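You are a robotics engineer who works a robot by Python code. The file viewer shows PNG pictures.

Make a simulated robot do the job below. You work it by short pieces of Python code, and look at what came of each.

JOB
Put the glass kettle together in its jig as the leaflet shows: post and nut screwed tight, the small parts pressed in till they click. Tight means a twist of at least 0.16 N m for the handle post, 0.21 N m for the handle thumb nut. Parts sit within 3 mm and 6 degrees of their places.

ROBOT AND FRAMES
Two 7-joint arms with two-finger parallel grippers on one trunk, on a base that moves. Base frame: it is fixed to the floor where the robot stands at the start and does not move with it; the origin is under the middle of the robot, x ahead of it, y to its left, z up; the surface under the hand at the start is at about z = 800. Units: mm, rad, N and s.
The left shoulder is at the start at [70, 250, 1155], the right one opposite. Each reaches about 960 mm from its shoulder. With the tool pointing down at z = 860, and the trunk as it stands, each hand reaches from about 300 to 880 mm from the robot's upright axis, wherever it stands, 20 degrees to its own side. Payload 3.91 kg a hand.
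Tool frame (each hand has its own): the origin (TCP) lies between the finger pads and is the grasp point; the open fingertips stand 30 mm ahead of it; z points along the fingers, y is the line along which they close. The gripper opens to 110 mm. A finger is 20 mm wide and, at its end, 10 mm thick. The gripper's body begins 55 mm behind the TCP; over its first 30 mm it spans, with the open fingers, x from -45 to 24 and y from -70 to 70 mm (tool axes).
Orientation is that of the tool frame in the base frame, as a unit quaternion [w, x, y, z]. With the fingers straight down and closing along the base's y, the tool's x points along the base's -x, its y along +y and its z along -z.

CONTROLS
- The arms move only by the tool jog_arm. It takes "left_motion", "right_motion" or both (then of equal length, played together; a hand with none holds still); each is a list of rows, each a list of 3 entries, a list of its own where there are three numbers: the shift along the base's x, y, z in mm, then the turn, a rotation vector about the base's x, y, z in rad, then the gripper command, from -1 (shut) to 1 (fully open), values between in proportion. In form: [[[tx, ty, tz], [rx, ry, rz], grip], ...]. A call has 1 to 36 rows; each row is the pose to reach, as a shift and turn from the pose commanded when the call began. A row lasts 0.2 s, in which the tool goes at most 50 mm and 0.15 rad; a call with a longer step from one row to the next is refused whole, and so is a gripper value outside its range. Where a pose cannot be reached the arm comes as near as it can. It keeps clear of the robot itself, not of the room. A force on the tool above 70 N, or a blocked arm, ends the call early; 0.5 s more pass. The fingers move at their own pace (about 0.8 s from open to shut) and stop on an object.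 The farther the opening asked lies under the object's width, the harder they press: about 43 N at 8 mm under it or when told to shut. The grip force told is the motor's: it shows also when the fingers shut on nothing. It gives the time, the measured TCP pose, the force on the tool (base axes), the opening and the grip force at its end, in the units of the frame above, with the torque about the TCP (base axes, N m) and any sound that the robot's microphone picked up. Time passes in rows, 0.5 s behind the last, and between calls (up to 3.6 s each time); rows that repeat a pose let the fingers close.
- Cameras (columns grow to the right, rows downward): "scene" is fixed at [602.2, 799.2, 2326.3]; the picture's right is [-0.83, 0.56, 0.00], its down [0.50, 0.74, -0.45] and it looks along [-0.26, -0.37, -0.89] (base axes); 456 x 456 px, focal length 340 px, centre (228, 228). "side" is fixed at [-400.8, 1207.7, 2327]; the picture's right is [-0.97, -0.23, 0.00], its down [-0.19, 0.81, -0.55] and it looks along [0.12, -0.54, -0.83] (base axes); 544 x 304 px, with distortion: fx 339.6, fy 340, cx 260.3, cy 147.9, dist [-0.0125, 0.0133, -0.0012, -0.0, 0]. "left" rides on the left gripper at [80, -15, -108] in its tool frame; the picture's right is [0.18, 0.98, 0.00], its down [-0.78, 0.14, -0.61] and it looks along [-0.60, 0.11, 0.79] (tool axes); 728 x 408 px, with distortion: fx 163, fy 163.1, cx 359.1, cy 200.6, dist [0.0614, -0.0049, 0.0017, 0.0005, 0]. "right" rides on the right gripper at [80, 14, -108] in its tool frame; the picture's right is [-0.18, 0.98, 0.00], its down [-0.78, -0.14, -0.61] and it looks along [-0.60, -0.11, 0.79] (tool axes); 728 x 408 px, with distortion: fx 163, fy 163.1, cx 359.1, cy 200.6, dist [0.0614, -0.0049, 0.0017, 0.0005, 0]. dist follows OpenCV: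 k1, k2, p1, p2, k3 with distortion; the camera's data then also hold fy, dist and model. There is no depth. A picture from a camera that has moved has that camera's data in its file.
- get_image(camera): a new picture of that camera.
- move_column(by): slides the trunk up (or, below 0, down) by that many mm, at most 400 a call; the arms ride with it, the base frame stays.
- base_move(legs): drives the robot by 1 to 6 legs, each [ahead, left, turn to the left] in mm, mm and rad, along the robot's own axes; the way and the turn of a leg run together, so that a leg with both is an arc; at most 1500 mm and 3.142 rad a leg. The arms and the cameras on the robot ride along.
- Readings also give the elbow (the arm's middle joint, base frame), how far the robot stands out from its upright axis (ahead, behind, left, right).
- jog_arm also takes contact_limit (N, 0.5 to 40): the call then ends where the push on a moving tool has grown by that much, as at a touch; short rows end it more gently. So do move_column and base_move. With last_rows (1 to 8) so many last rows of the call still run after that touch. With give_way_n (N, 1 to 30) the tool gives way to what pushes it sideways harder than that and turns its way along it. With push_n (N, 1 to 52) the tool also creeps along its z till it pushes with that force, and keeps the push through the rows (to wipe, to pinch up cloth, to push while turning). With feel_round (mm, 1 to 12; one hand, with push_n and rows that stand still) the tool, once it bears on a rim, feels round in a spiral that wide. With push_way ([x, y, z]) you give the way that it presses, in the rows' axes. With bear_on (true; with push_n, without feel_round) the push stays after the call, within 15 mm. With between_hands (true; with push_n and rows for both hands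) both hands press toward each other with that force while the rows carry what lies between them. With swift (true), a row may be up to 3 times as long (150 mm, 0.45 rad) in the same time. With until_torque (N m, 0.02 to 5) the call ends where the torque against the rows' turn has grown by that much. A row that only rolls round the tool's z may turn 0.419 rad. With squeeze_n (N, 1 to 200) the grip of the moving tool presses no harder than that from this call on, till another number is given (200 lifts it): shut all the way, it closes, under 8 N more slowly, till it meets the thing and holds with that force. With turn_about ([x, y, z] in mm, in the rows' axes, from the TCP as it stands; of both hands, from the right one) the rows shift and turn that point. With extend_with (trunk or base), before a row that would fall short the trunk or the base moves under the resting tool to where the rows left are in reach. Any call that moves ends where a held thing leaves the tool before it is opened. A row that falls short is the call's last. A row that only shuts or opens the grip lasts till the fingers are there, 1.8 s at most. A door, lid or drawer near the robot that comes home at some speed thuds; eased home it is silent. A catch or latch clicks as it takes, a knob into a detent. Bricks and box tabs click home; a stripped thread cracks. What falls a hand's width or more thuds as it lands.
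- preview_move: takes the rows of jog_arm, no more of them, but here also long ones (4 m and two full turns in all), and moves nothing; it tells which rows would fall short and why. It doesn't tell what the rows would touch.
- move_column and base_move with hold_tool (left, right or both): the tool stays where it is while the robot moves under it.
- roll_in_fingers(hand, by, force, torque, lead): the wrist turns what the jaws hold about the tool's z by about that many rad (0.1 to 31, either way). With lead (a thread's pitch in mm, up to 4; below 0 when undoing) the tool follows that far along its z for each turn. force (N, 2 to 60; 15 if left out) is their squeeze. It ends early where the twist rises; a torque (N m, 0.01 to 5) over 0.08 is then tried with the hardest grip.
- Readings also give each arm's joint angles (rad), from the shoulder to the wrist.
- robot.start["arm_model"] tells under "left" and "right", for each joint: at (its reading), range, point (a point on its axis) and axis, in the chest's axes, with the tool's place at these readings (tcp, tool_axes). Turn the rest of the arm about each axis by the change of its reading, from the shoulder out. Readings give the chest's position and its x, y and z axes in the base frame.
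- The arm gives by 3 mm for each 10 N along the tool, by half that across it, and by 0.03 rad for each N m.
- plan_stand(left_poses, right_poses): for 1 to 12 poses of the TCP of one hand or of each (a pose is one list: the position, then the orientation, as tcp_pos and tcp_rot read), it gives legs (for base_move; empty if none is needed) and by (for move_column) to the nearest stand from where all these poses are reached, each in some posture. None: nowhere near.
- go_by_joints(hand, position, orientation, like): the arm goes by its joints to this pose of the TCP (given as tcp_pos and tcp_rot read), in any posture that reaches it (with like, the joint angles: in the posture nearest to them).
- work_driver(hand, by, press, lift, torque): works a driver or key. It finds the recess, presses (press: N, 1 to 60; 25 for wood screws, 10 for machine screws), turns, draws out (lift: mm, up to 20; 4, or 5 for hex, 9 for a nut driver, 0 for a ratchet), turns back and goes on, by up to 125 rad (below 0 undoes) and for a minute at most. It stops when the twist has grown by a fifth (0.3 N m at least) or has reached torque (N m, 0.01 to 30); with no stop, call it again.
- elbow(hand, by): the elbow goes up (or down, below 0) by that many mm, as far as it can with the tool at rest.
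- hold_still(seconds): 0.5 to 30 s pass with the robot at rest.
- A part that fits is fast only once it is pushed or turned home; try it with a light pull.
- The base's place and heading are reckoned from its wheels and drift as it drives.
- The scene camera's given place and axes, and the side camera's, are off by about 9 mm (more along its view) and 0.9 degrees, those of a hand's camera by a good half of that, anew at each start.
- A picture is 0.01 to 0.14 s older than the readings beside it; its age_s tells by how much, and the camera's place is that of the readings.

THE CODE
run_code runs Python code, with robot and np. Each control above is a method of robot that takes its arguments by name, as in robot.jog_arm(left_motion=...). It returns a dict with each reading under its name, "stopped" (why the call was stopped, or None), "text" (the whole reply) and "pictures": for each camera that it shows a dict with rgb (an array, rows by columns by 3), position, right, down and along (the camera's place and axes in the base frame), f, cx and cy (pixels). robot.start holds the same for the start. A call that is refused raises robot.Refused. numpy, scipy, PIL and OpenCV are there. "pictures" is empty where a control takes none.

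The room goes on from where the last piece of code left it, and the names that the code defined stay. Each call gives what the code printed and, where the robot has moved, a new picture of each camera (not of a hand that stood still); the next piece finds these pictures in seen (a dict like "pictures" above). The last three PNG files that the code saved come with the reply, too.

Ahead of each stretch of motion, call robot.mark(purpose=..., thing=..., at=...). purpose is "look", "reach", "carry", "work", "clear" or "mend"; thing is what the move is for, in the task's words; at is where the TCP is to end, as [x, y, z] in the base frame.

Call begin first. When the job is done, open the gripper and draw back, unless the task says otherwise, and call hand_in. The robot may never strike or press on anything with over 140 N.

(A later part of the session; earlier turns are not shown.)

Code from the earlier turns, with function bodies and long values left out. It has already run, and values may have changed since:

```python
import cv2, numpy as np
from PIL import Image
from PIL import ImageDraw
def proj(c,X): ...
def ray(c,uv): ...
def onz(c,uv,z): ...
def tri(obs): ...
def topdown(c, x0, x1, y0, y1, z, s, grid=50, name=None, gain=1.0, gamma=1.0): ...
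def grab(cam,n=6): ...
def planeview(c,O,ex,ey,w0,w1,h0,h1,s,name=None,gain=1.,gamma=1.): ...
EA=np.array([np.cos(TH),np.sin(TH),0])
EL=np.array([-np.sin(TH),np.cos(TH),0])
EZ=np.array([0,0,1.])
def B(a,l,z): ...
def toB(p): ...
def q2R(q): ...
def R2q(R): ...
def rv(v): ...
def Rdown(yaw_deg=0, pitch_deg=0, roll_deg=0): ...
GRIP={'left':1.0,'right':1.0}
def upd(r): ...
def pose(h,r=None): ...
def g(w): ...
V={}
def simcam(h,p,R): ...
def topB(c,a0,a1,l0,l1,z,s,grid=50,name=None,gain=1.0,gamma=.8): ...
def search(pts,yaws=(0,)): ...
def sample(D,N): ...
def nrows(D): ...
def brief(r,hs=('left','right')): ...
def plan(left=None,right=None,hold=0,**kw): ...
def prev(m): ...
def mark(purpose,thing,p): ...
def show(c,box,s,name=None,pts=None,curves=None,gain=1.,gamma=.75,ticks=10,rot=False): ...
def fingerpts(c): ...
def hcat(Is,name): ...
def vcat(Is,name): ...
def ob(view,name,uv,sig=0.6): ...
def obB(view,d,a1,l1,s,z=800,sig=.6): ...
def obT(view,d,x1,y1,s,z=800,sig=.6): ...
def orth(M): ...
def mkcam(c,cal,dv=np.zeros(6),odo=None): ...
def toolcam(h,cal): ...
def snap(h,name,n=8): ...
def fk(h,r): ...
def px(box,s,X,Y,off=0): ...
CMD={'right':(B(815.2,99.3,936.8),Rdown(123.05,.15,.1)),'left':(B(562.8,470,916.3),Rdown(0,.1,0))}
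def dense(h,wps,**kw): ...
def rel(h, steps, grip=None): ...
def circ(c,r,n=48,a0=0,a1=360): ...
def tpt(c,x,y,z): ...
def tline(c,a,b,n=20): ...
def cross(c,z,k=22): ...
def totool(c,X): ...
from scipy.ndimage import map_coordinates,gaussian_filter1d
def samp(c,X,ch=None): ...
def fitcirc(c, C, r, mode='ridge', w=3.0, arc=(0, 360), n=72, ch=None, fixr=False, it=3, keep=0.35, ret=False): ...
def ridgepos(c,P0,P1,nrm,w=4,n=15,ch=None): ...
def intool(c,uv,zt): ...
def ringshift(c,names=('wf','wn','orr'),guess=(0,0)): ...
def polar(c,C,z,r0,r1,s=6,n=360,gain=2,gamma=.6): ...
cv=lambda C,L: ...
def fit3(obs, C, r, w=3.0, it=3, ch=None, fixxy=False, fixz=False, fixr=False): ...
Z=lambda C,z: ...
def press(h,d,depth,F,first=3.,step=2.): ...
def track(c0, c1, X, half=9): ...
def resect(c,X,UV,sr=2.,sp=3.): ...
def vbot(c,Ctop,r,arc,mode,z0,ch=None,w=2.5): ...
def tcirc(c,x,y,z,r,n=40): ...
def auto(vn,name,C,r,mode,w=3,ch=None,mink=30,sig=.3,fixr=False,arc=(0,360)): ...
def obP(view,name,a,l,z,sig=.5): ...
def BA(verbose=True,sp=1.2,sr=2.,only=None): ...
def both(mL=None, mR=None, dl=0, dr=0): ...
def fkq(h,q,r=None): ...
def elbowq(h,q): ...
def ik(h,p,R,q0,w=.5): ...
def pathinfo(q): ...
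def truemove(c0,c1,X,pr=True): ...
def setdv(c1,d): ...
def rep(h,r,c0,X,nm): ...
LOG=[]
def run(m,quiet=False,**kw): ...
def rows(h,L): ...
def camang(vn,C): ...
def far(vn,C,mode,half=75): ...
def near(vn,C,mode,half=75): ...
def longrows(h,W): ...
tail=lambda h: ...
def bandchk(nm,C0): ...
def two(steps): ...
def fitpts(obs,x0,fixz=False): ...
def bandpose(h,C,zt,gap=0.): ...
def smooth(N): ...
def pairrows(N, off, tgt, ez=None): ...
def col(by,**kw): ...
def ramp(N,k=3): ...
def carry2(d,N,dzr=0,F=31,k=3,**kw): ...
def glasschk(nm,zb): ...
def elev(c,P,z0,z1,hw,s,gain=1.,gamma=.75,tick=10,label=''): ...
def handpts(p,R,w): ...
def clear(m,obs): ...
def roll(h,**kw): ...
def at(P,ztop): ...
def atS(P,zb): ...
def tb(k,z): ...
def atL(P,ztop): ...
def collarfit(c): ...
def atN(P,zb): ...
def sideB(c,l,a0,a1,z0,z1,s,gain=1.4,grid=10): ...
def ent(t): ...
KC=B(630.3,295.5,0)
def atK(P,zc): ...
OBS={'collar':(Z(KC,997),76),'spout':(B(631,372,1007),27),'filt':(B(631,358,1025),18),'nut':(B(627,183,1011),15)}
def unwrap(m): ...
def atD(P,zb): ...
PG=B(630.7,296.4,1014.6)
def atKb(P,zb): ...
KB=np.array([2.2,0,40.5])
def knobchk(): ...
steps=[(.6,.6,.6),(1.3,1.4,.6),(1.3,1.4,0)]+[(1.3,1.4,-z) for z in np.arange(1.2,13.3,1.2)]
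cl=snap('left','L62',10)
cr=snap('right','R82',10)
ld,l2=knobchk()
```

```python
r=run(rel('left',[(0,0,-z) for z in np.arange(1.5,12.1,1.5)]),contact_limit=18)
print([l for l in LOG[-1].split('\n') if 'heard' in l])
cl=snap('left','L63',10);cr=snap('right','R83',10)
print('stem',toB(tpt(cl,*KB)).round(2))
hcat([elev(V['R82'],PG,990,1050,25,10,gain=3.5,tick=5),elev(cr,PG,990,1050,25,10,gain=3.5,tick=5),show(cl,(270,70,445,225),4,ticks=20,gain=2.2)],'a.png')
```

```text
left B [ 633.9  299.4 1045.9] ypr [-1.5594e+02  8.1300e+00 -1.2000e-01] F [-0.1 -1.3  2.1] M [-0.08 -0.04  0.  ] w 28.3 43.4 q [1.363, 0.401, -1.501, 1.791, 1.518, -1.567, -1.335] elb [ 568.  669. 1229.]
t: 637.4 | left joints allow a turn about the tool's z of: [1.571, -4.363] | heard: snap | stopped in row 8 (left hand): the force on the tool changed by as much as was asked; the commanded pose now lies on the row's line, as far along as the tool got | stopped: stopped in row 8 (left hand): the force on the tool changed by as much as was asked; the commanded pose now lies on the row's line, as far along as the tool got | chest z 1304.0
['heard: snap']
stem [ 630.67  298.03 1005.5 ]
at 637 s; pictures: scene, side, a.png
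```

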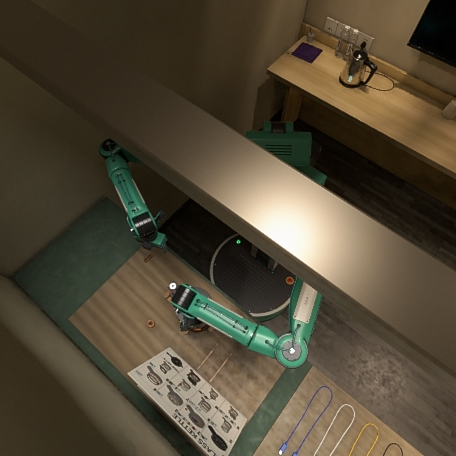

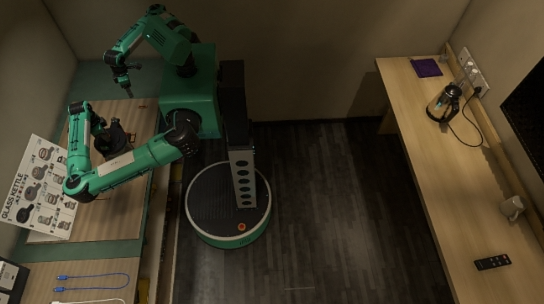

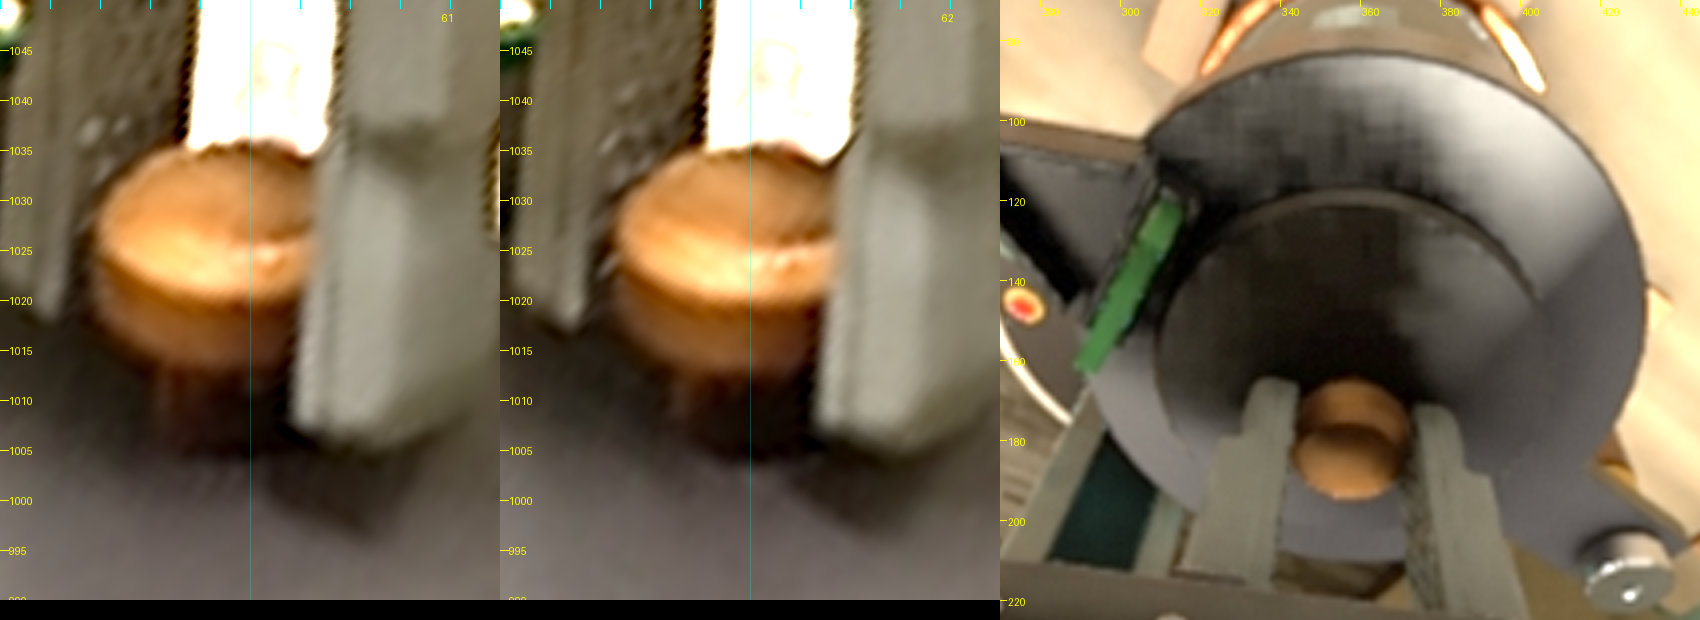

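```python
def cfit(c,C0):
    o=fit3([(c,'abs',(-75,50)),(c,'abs',(125,175))],C0,75.2,w=3,it=4,fixz=False,fixr=True);o2=fit3([(c,'abs',(-75,50)),(c,'abs',(125,175))],C0,75.2,w=3,it=4,fixz=True,fixr=True);return o,o2
print('collar',cfit(cl,B(630,294.2,994.2)))
r=run(rel('left',[(0,0,2),(0,0,4.5),(0,0,6),(0,0,6),(0,0,6),(0,0,6)]));print([l for l in r['text'].split('\n') if 'mean' in l])
cl=snap('left','L64',12);cr=snap('right','R84',12)
oc=cfit(cl,B(630,294.2,994.2));print('collar',oc,'stem',toB(tpt(cl,*KB)).round(2))
S=tpt(cl,*KB)
hcat([show(cl,(285,95,425,215),6.5,ticks=20,gain=2.4,curves=[circ(S,50.1),circ(Z(B(*oc[1][0]),996),50.6)]),show(cr,(470,170,600,280),7,ticks=20,gain=3)],'a.png')
```

```text
collar ((array([628.72, 294.87, 993.99]), 75.2, [50, 39], 0.22), (array([628.82, 294.88, 994.2 ]), 75.2, [51, 39], 0.23))
left B [ 634.8  298.8 1051.3] ypr [-155.93    8.3    -0.31] F [ 0.2 -0.3 -1.2] M [0.02 0.01 0.03] w 28.3 43.4 q [1.368, 0.4, -1.496, 1.792, 1.527, -1.576, -1.333] elb [ 567.  669. 1234.]
t: 638.6 | left joints allow a turn about the tool's z of: [1.571, -4.363] | stopped: None | chest z 1304.3
['left_mean force: [0.45, -0.21, -0.96]', 'right_mean force: [0.1, 0.45, 0.25]']
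collar ((array([630.06, 294.63, 994.08]), 75.2, [53, 38], 0.33), (array([630.1 , 294.61, 994.2 ]), 75.2, [52, 38], 0.31)) stem [ 631.38  297.54 1010.91]
at 639 s; pictures: scene, left, side, a.png
```

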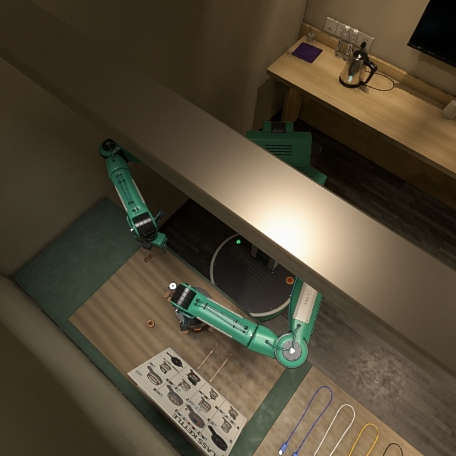

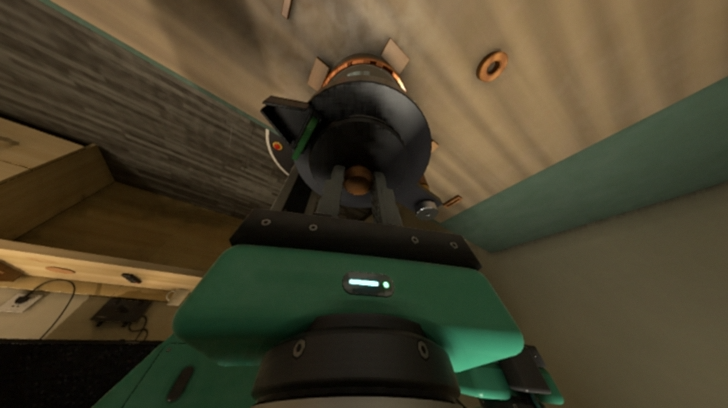

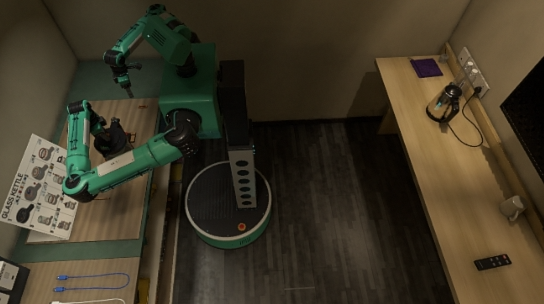

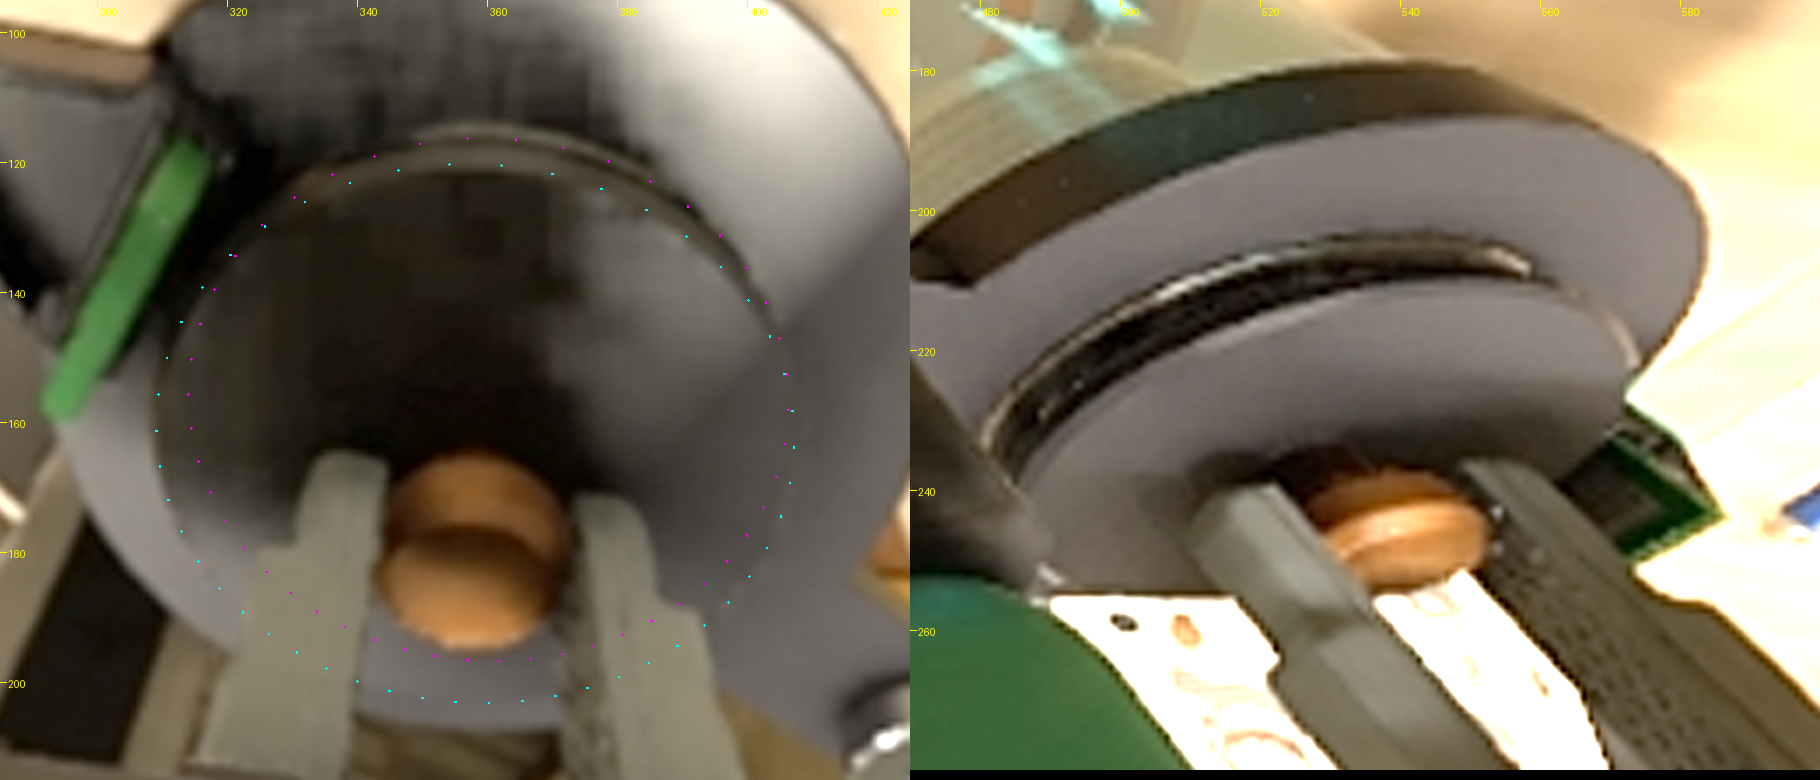

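```python
def rfit(c):
    col=fit3([(c,'abs',(165,255))],B(630.5,295,994.2),75.0,w=3,it=4,fixz=True,fixr=True)
    Cc=B(*col[0])
    bk=fit3([(c,'abs',(185,300))],Z(Cc,995.2)+B(1,1,0),50.7,w=3.5,it=4,fixz=True,fixr=True)
    return col,bk
col,bk=rfit(cr);print(col,bk,bk[0]-col[0])
bl=fit3([(cl,'abs',(0,45))],Z(B(*oc[1][0]),995.5)+B(1.5,1,0),50.7,w=2.5,it=3,fixz=True,fixr=True);print(bl,bl[0]-oc[1][0])
hcat([topB(cr,545,690,205,330,995,6.5,grid=10,gain=3),topB(cl,640,715,270,360,995,8,grid=10,gain=3)],'a.png')
show(cr,(470,170,600,280),8,name='b.png',ticks=20,gain=3,curves=[circ(B(*col[0]),75),circ(Z(B(*col[0]),994.5),50.7),circ(B(*bk[0]),50.7)])
```

```text
(array([631.55, 294.33, 994.2 ]), 75.0, [51], 0.28) (array([631.73, 299.91, 995.2 ]), 50.7, [32], 0.22) [0.18 5.58 1.  ]
(array([630.91, 295.97, 995.5 ]), 50.7, [41], 0.09) [0.81 1.36 1.3 ]
at 639 s; pictures: a.png, b.png
```

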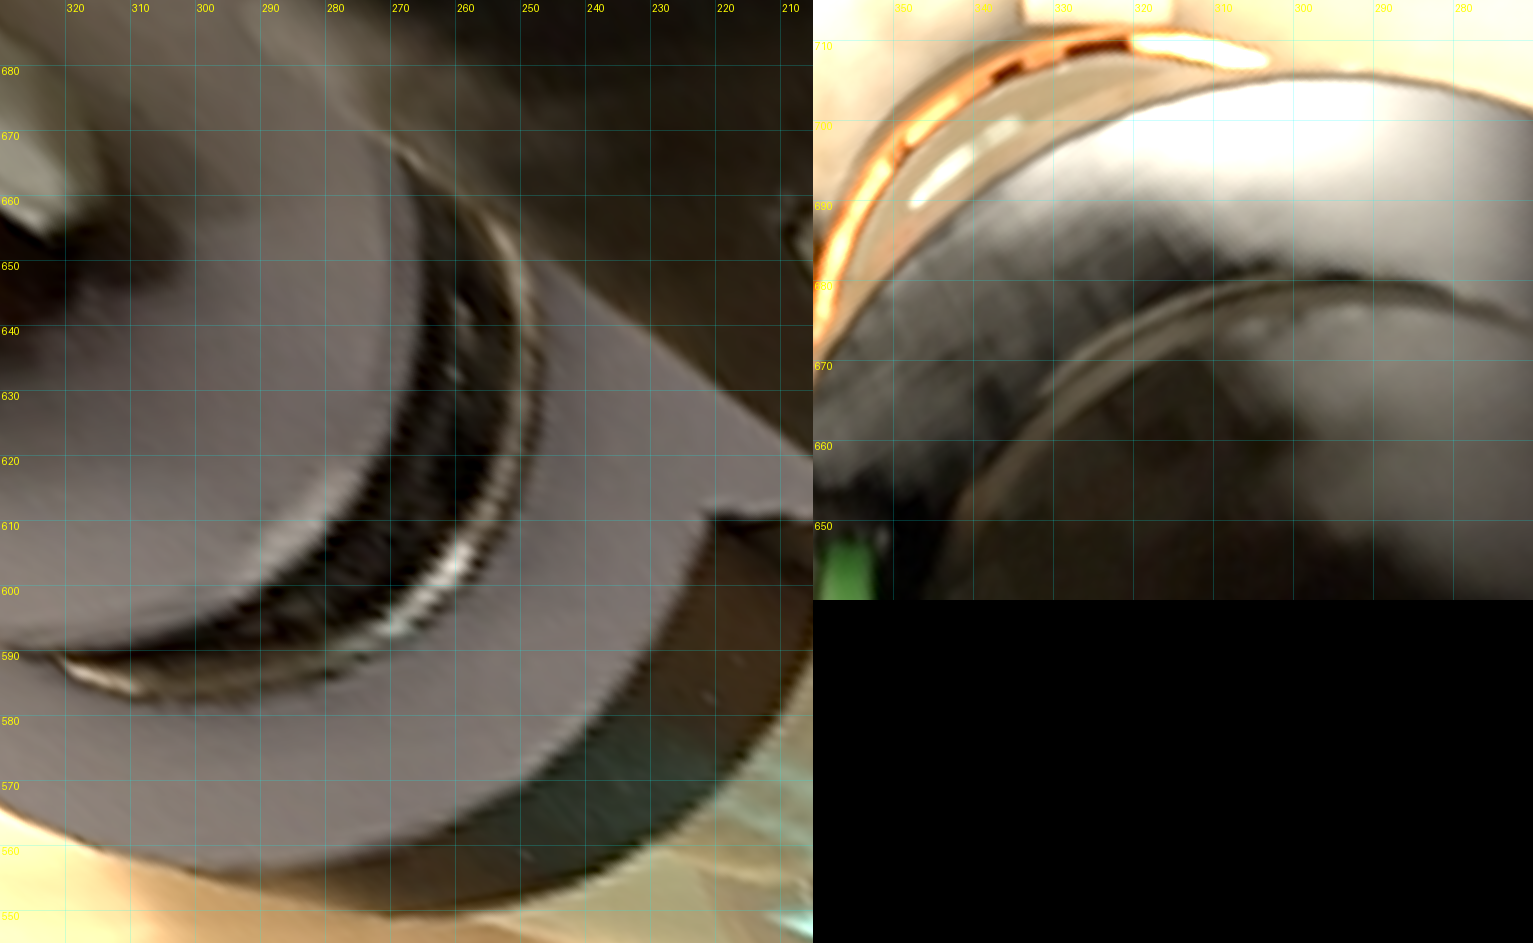

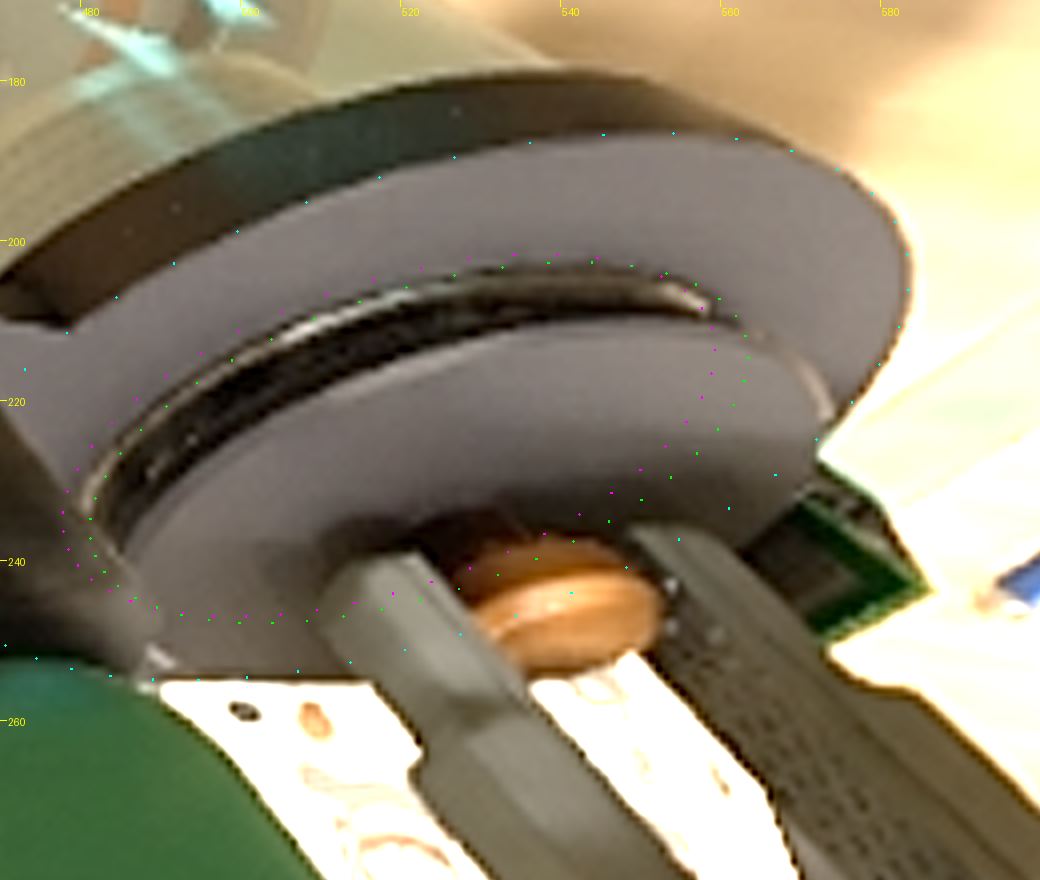

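```python
mark('mend','infuser basket',pose('left')[0]+B(-1.9,-4,-2.5))
e=toB(CMD['left'][0]-pose('left')[0]);print(e.round(2))
u=np.array([-.43,-.9])
r=run(rel('left',[(0,0,-2.8)]+[(u[0]*s,u[1]*s,-2.8) for s in(1,2,3,4,4.4,4.4)]))
cl=snap('left','L65',12);cr=snap('right','R85',12)
oc=cfit(cl,B(630,294.2,994.2));S=tpt(cl,*KB);print('collar',oc[1],'stem',toB(S).round(2),'lid-collar',(toB(S)-oc[1][0]).round(2))
def gaps(c,ths=(170,180,190,200,215,230,245),C=None):
    C=B(631.5,294.3,994.2) if C is None else C;out=[]
    for th in ths:
        rs=np.arange(40,80,.1);P=np.array([[C+(np.cos(np.radians(t))*EA+np.sin(np.radians(t))*EL)*r for r in rs] for t in np.linspace(th-4,th+4,7)])
        pf=gaussian_filter1d(samp(c,P,None).mean(0),3);out.append(pf)
    return rs,np.array(out)
def polar(c,C,r0=38,r1=82,t0=150,t1=300,s=8):
    ts=np.radians(np.arange(t0,t1,.2));rs=np.arange(r0,r1,1/s)
    W=C+(np.cos(ts)[None,:,None]*EA+np.sin(ts)[None,:,None]*EL)*rs[:,None,None]
    uv=proj(c,W.reshape(-1,3)).reshape(W.shape[:2]+(2,)).astype(np.float32)
    im=cv2.remap(np.asarray(c['rgb'],np.float32),uv[...,0],uv[...,1],cv2.INTER_CUBIC);I=Image.fromarray((np.clip(im*3/255,0,1)**.75*255).astype(np.uint8));d=ImageDraw.Draw(I,'RGBA')
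    for r_ in(45,50.7,55,75): d.line([(0,(r_-r0)*s),(I.width,(r_-r0)*s)],fill=(0,255,255,110));d.text((2,(r_-r0)*s),str(r_),fill=(255,255,0))
    for t in range(t0,t1,30): d.text(((t-t0)*5,2),str(t),fill=(255,255,0))
    return I
Cr=B(*rfit(cr)[0][0]);print(toB(Cr))
vcat([polar(V['R84'],B(631.55,294.33,994.2)),polar(cr,Cr)],'a.png')
```

```text
[-0.57  0.36  0.39]
left B [ 632.4  297.2 1047.9] ypr [-155.93    8.3    -0.31] F [-0.6  0.2 -0.4] M [ 0.02  0.01 -0.01] w 28.3 43.6 q [1.363, 0.394, -1.499, 1.792, 1.52, -1.573, -1.326] elb [ 568.  669. 1229.]
t: 640.1 | left joints allow a turn about the tool's z of: [1.571, -4.363] | stopped: None | chest z 1304.3
collar (array([629.48, 295.65, 994.2 ]), 75.2, [51, 37], 0.3) stem [ 628.96  295.93 1007.51] lid-collar [-0.52  0.28 13.31]
[631.34 294.48 994.2 ]
at 640 s; pictures: scene, left, side, a.png
```

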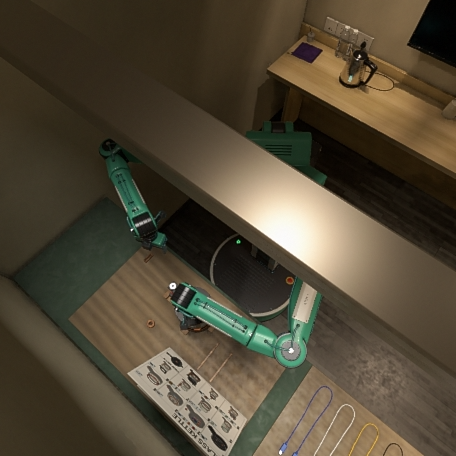

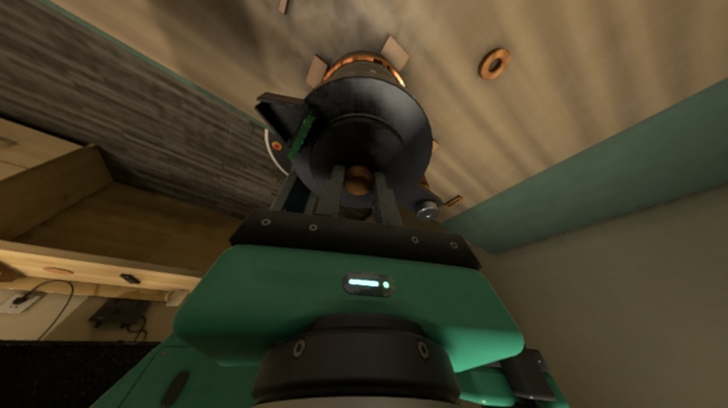

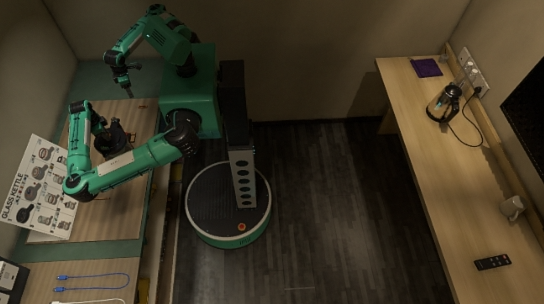

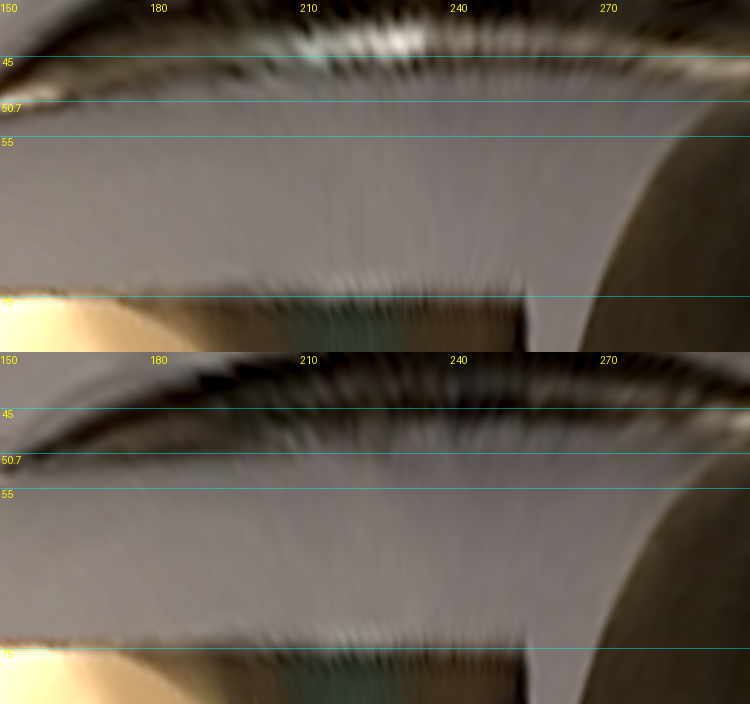

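```python
Is=[]
for k in('R79','R81','R82','R83','R84','R85'):
    Cr=B(*rfit(V[k])[0][0]);print(k,toB(Cr).round(2));I=polar(V[k],Cr,r0=30,r1=60,t0=140,t1=300,s=9);ImageDraw.Draw(I).text((700,250),k,fill=(255,255,0));Is.append(I)
vcat([hcat(Is[:2],None),hcat(Is[2:4],None),hcat(Is[4:],None)],'a.png')
```

```text
R79 [629.31 292.53 994.2 ]
R81 [630.02 292.86 994.2 ]
R82 [631.36 294.71 994.2 ]
R83 [631.29 294.69 994.2 ]
R84 [631.55 294.33 994.2 ]
R85 [631.34 294.48 994.2 ]
at 640 s; pictures: a.png
```

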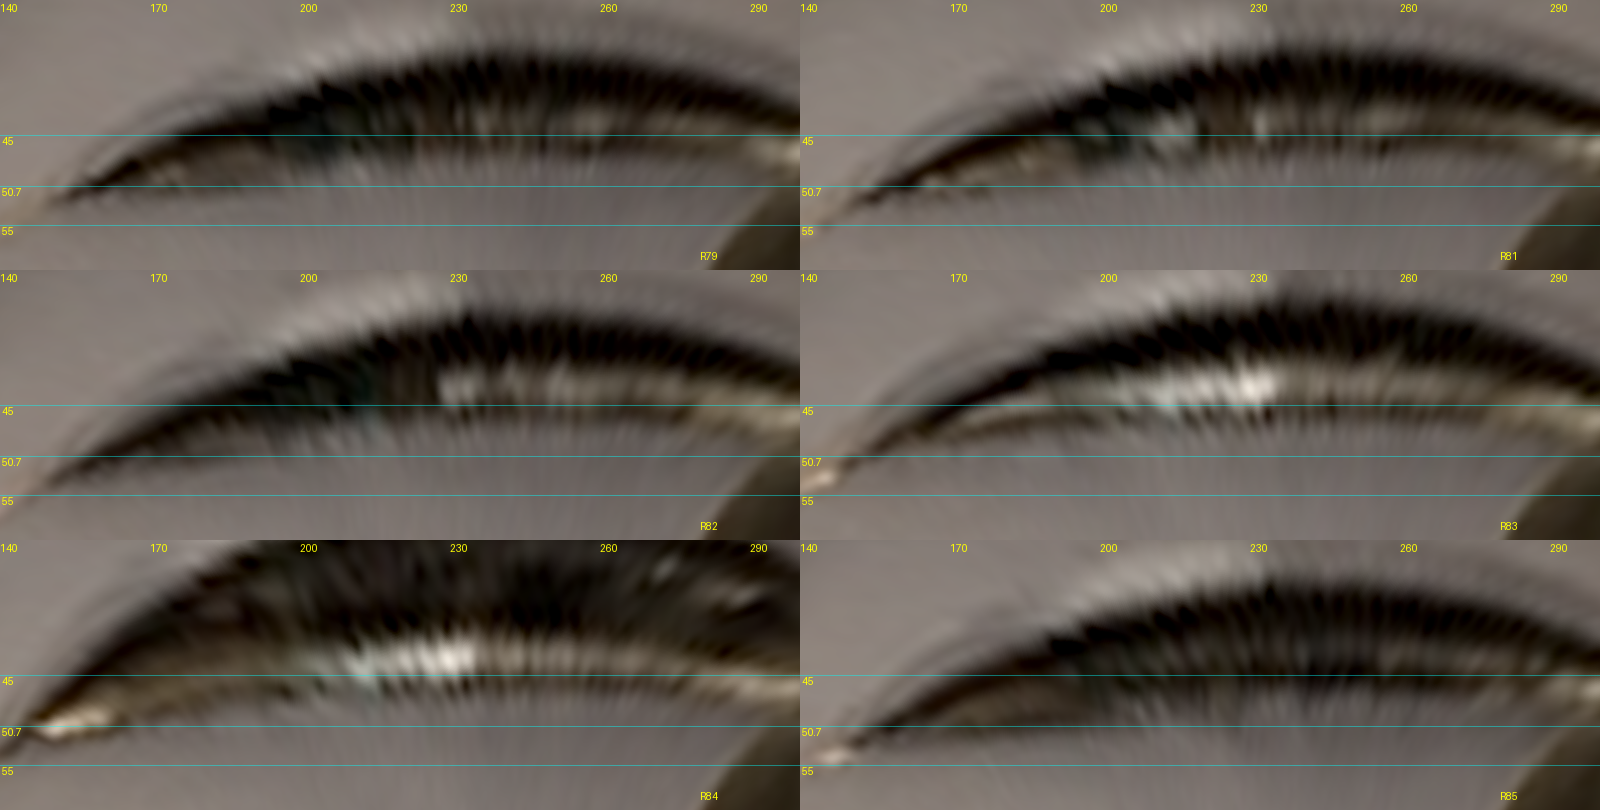

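```python
mark('carry','lid',pose('left')[0]+[0,0,-2])
r=run(rel('left',[(.3,0,-z) for z in(1,2,3,4,5,6)]),contact_limit=3)
cl=snap('left','L66',12);cr=snap('right','R86',12)
oc=cfit(cl,B(630,294.2,994.2));S=tpt(cl,*KB);print('collar',oc[1],'stem',toB(S).round(2),'lid-collar',(toB(S)-oc[1][0]).round(2))
Is=[]
for k in('R79','R86'):
    Cr=B(*rfit(V[k])[0][0]);print(k,toB(Cr).round(2));Is.append(polar(V[k],Cr,r0=30,r1=60,t0=140,t1=300,s=9))
hcat(Is,'a.png')
```

```text
left B [ 631.   295.8 1045.7] ypr [-1.5609e+02  8.2300e+00 -1.5000e-01] F [ 0.8 -1.2 -0.1] M [-0.05 -0.05  0.01] w 28.3 43.0 q [1.36, 0.394, -1.499, 1.794, 1.517, -1.571, -1.326] elb [ 567.  669. 1229.]
t: 641.6 | left joints allow a turn about the tool's z of: [1.571, -4.363] | stopped in row 5 (left hand): the force on the tool changed by as much as was asked; the commanded pose now lies on the row's line, as far along as the tool got | stopped: stopped in row 5 (left hand): the force on the tool changed by as much as was asked; the commanded pose now lies on the row's line, as far along as the tool got | chest z 1304.3
collar (array([628.83, 294.35, 994.2 ]), 75.2, [55, 38], 0.3) stem [ 627.6   294.39 1005.3 ] lid-collar [-1.23  0.04 11.1 ]
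R79 [629.31 292.53 994.2 ]
R86 [631.46 294.64 994.2 ]
at 642 s; pictures: scene, side, a.png
```

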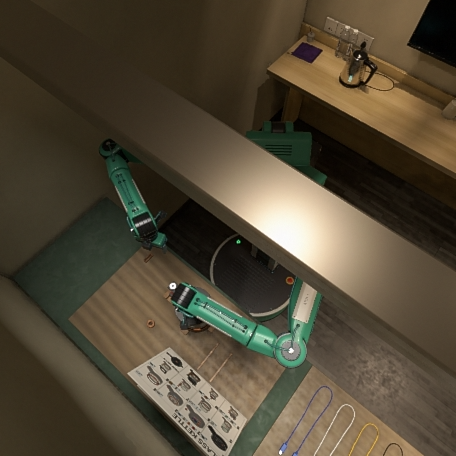

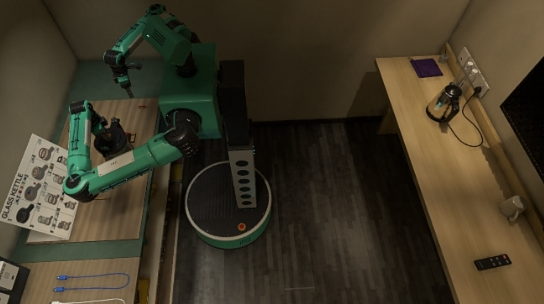

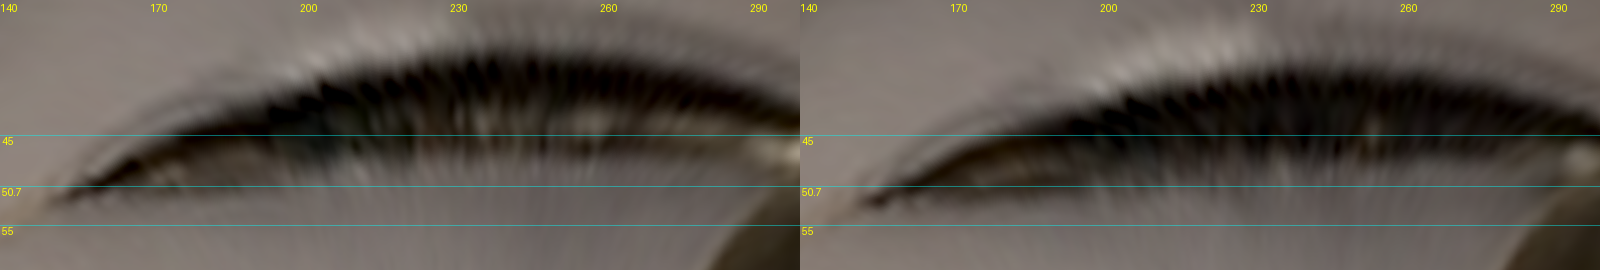

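```python
pl,Rl=CMD['left']
mo=rows('left',[(0,0,0,g(35)),(0,0,0,g(44))]);GRIP['left']=g(44)
m=plan(left=[(pl+[0,0,45],Rl,g(52),18),(B(600,530,1095),Rl,g(75),40)],blend=[15])
m['left_motion']=mo['left_motion']+m['left_motion']
OBS['knob']=(Z(KC,1030),15);clear(m,OBS)
mark('clear','wooden knob',B(600,530,1095))
r=run(m);cl=snap('left','L67',12);cr=snap('right','R87',12);sc=snap('scene','S7',14);sd=snap('side','D7',14)
Is=[]
for c in(cl,cr):
    uv=proj(c,np.array([B(630+a,l,z) for a in(-80,80) for l in(130,400) for z in(806,1030)]));x0,y0=np.clip(uv.min(0),0,None);x1,y1=np.minimum(uv.max(0),[728,408])
    Is.append(show(c,(x0,y0,x1,y1),min(900/(x1-x0),800/(y1-y0)),ticks=20,gain=1.8,rot=True))
hcat(Is,'a.png')
hcat([elev(cl,KC,790,1060,130,3,gain=1.8),elev(cr,KC,790,1060,130,3,gain=1.8)],'b.png')
```

```text
left collar [14, 14, 23, 40, 57, 60, 60, 61, 62, 71, 98, 106]
left spout [22, 18, 17, 31, 47, 50, 50, 51, 52, 53, 72, 84]
left filt [17, 13, 13, 13, 29, 32, 32, 33, 37, 67, 89, 100]
left knob [3, 7, 8, 9, 24, 27, 30, 60, 91, 122, 146, 159]
left B [ 602.3  528.5 1091.6] ypr [-156.04    8.41   -0.34] F [ 0.4 -0.   0.1] M [ 0.02 -0.01  0.01] w 75.4 0.0 q [1.391, 0.984, -1.415, 2.077, 1.63, -1.637, -1.625] elb [ 437.  858. 1264.]
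t: 645.5 | left joints allow a turn about the tool's z of: [1.222, -4.538] | stopped: None | chest z 1303.4
at 646 s; pictures: scene, left, side, a.png, b.png
```

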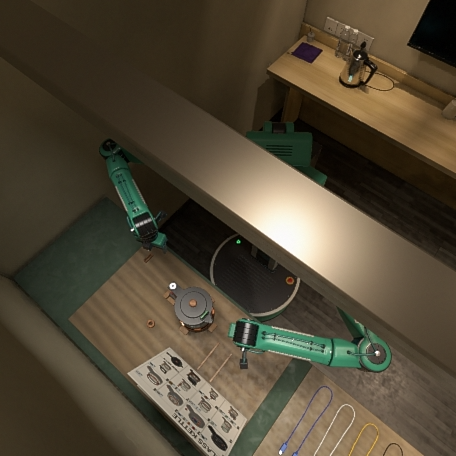

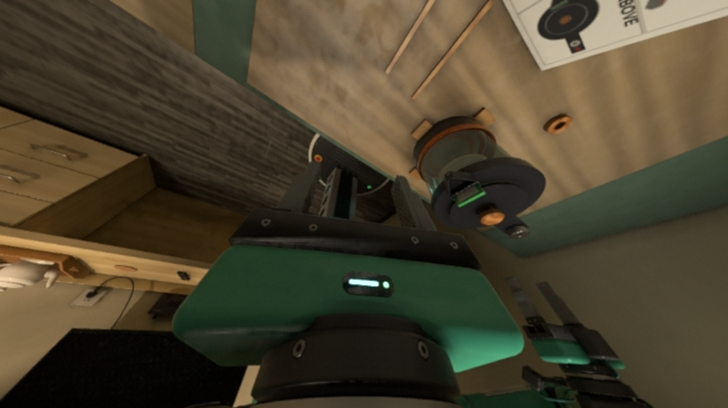

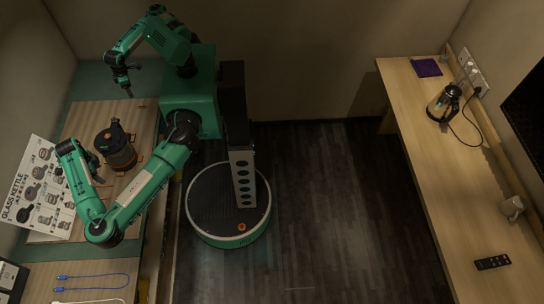

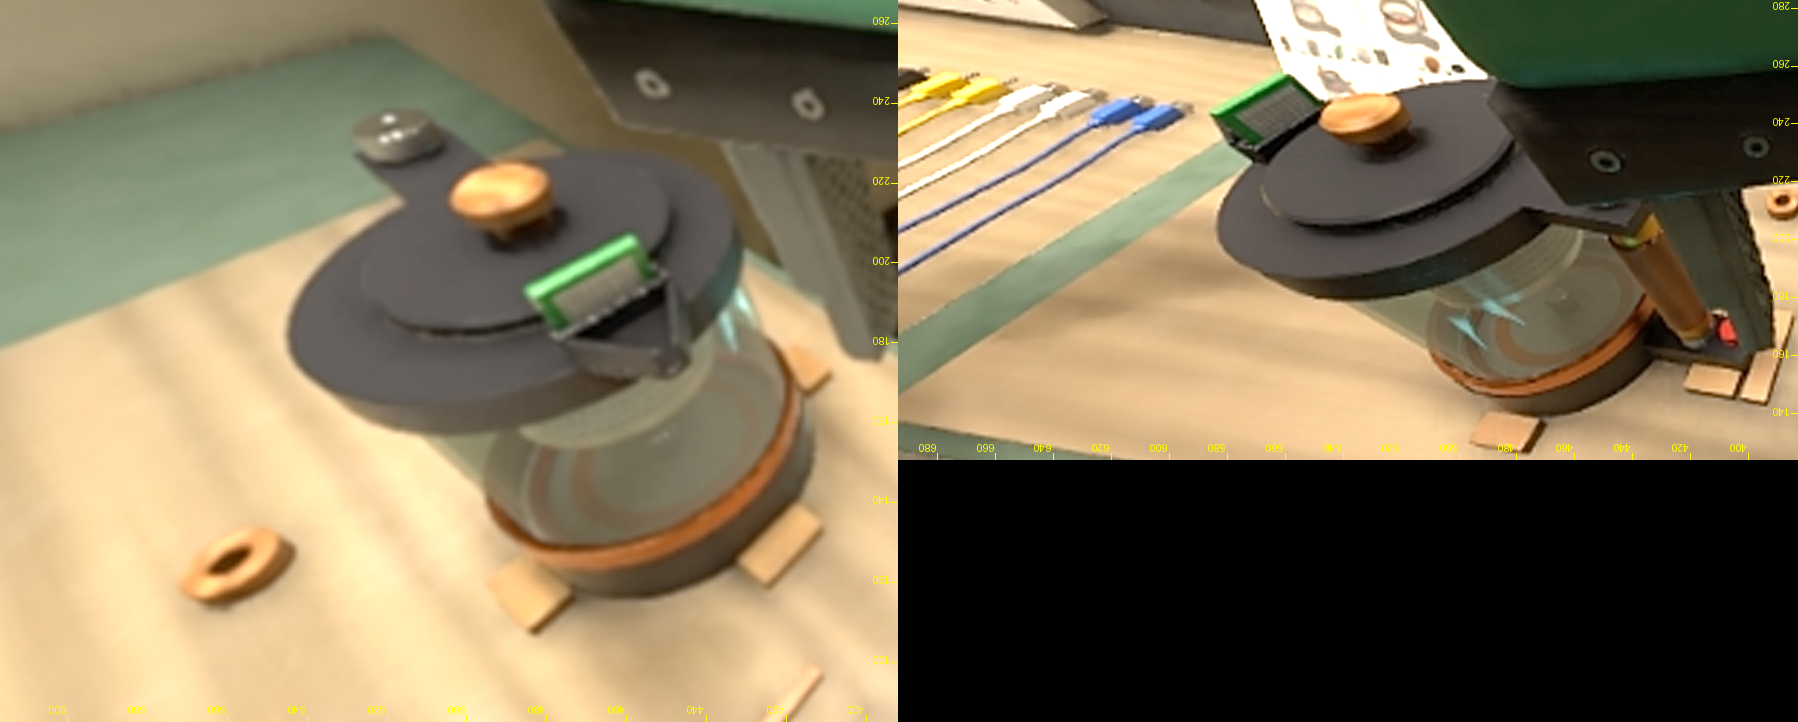

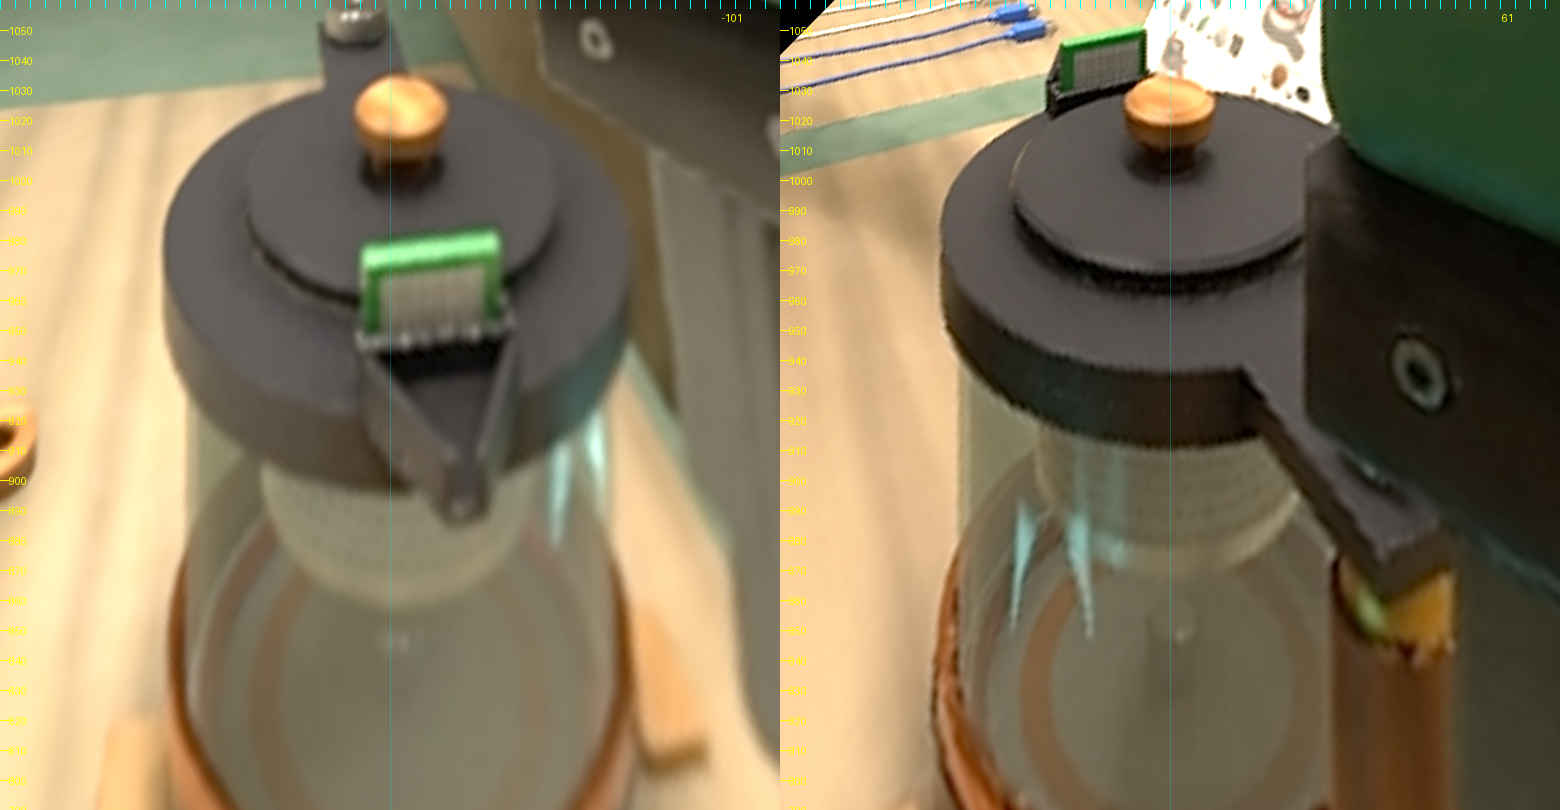

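```python
c=V['L66'];Cc=B(628.83,294.35,0)
def fpts(Cc): return [Cc+B(1.5+a+l*.025,63.3-a*.025+l,z) for z in(1006.2,1024.2) for a in(-17.5,17.5) for l in(-2.2,2.2)]
I1=show(c,(280,105,335,170),10,ticks=10,gain=2.2,pts=fpts(Cc))
c=V['R87'];Cr=B(*rfit(c)[0][0]);print(toB(Cr))
I2=show(c,(550,220,600,265),12,ticks=10,gain=2.2,pts=fpts(Z(Cr,0)))
hcat([I1,I2],'a.png')
def unroll(c,C,r,t0,t1,z0=800,z1=885,s=5):
    ts=np.radians(np.arange(t0,t1,.25));zs=z1-np.arange((z1-z0)*s)/s
    W=Z(C,0)+(np.cos(ts)[None,:,None]*EA+np.sin(ts)[None,:,None]*EL)*r+zs[:,None,None]*EZ
    uv=proj(c,W.reshape(-1,3)).reshape(W.shape[:2]+(2,)).astype(np.float32)
    im=cv2.remap(np.asarray(c['rgb'],np.float32),uv[...,0],uv[...,1],cv2.INTER_CUBIC);I=Image.fromarray((np.clip(im*2/255,0,1)**.75*255).astype(np.uint8));d=ImageDraw.Draw(I,'RGBA')
    for z in(806.2,849.5,864.5): d.line([(0,(z1-z)*s),(I.width,(z1-z)*s)],fill=(0,255,255,110));d.text((2,(z1-z)*s),str(z),fill=(255,255,0))
    return I
hcat([unroll(V['L67'],B(628,294.5,0),75,20,140),unroll(V['R87'],B(631.3,294.6,0),75,170,270),unroll(V['R76'],B(630.3,295.5,0),75,170,270)],'b.png')
```

```text
[631.08 295.04 994.2 ]
at 646 s; pictures: a.png, b.png
```

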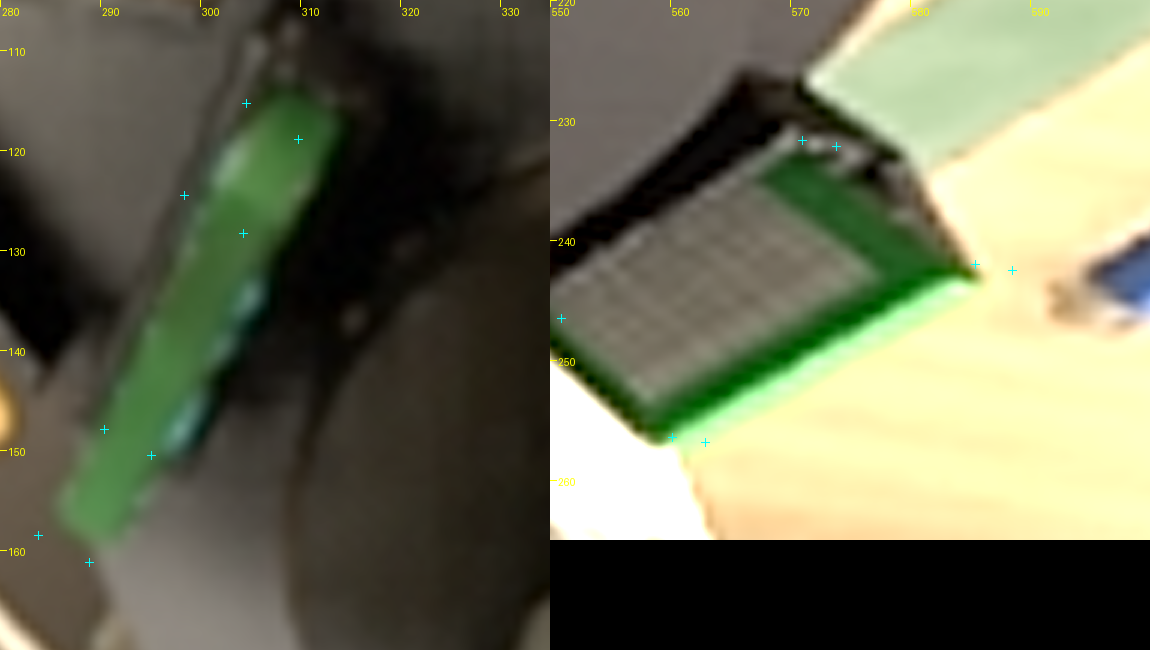

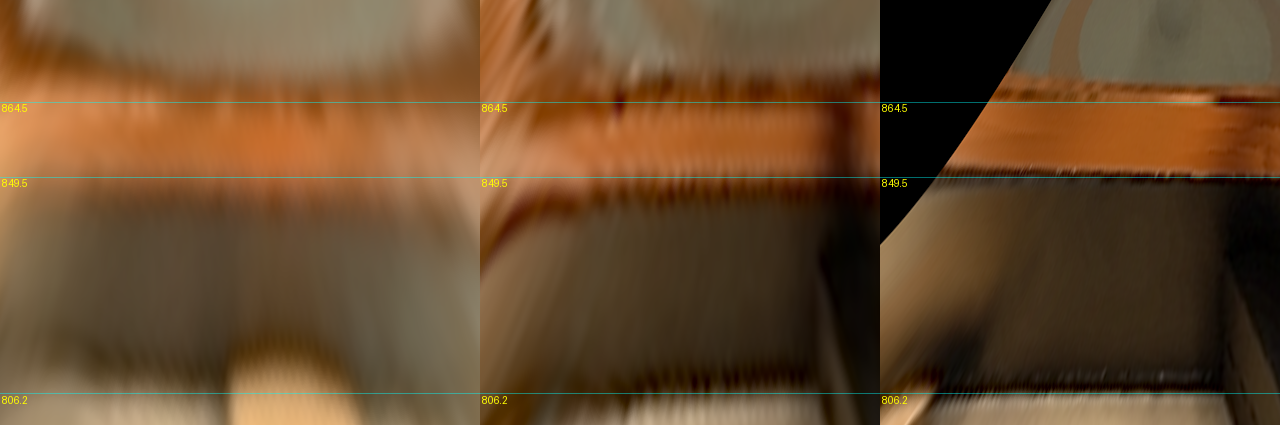

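Request:
hand_in()

```text
Handed in.
```

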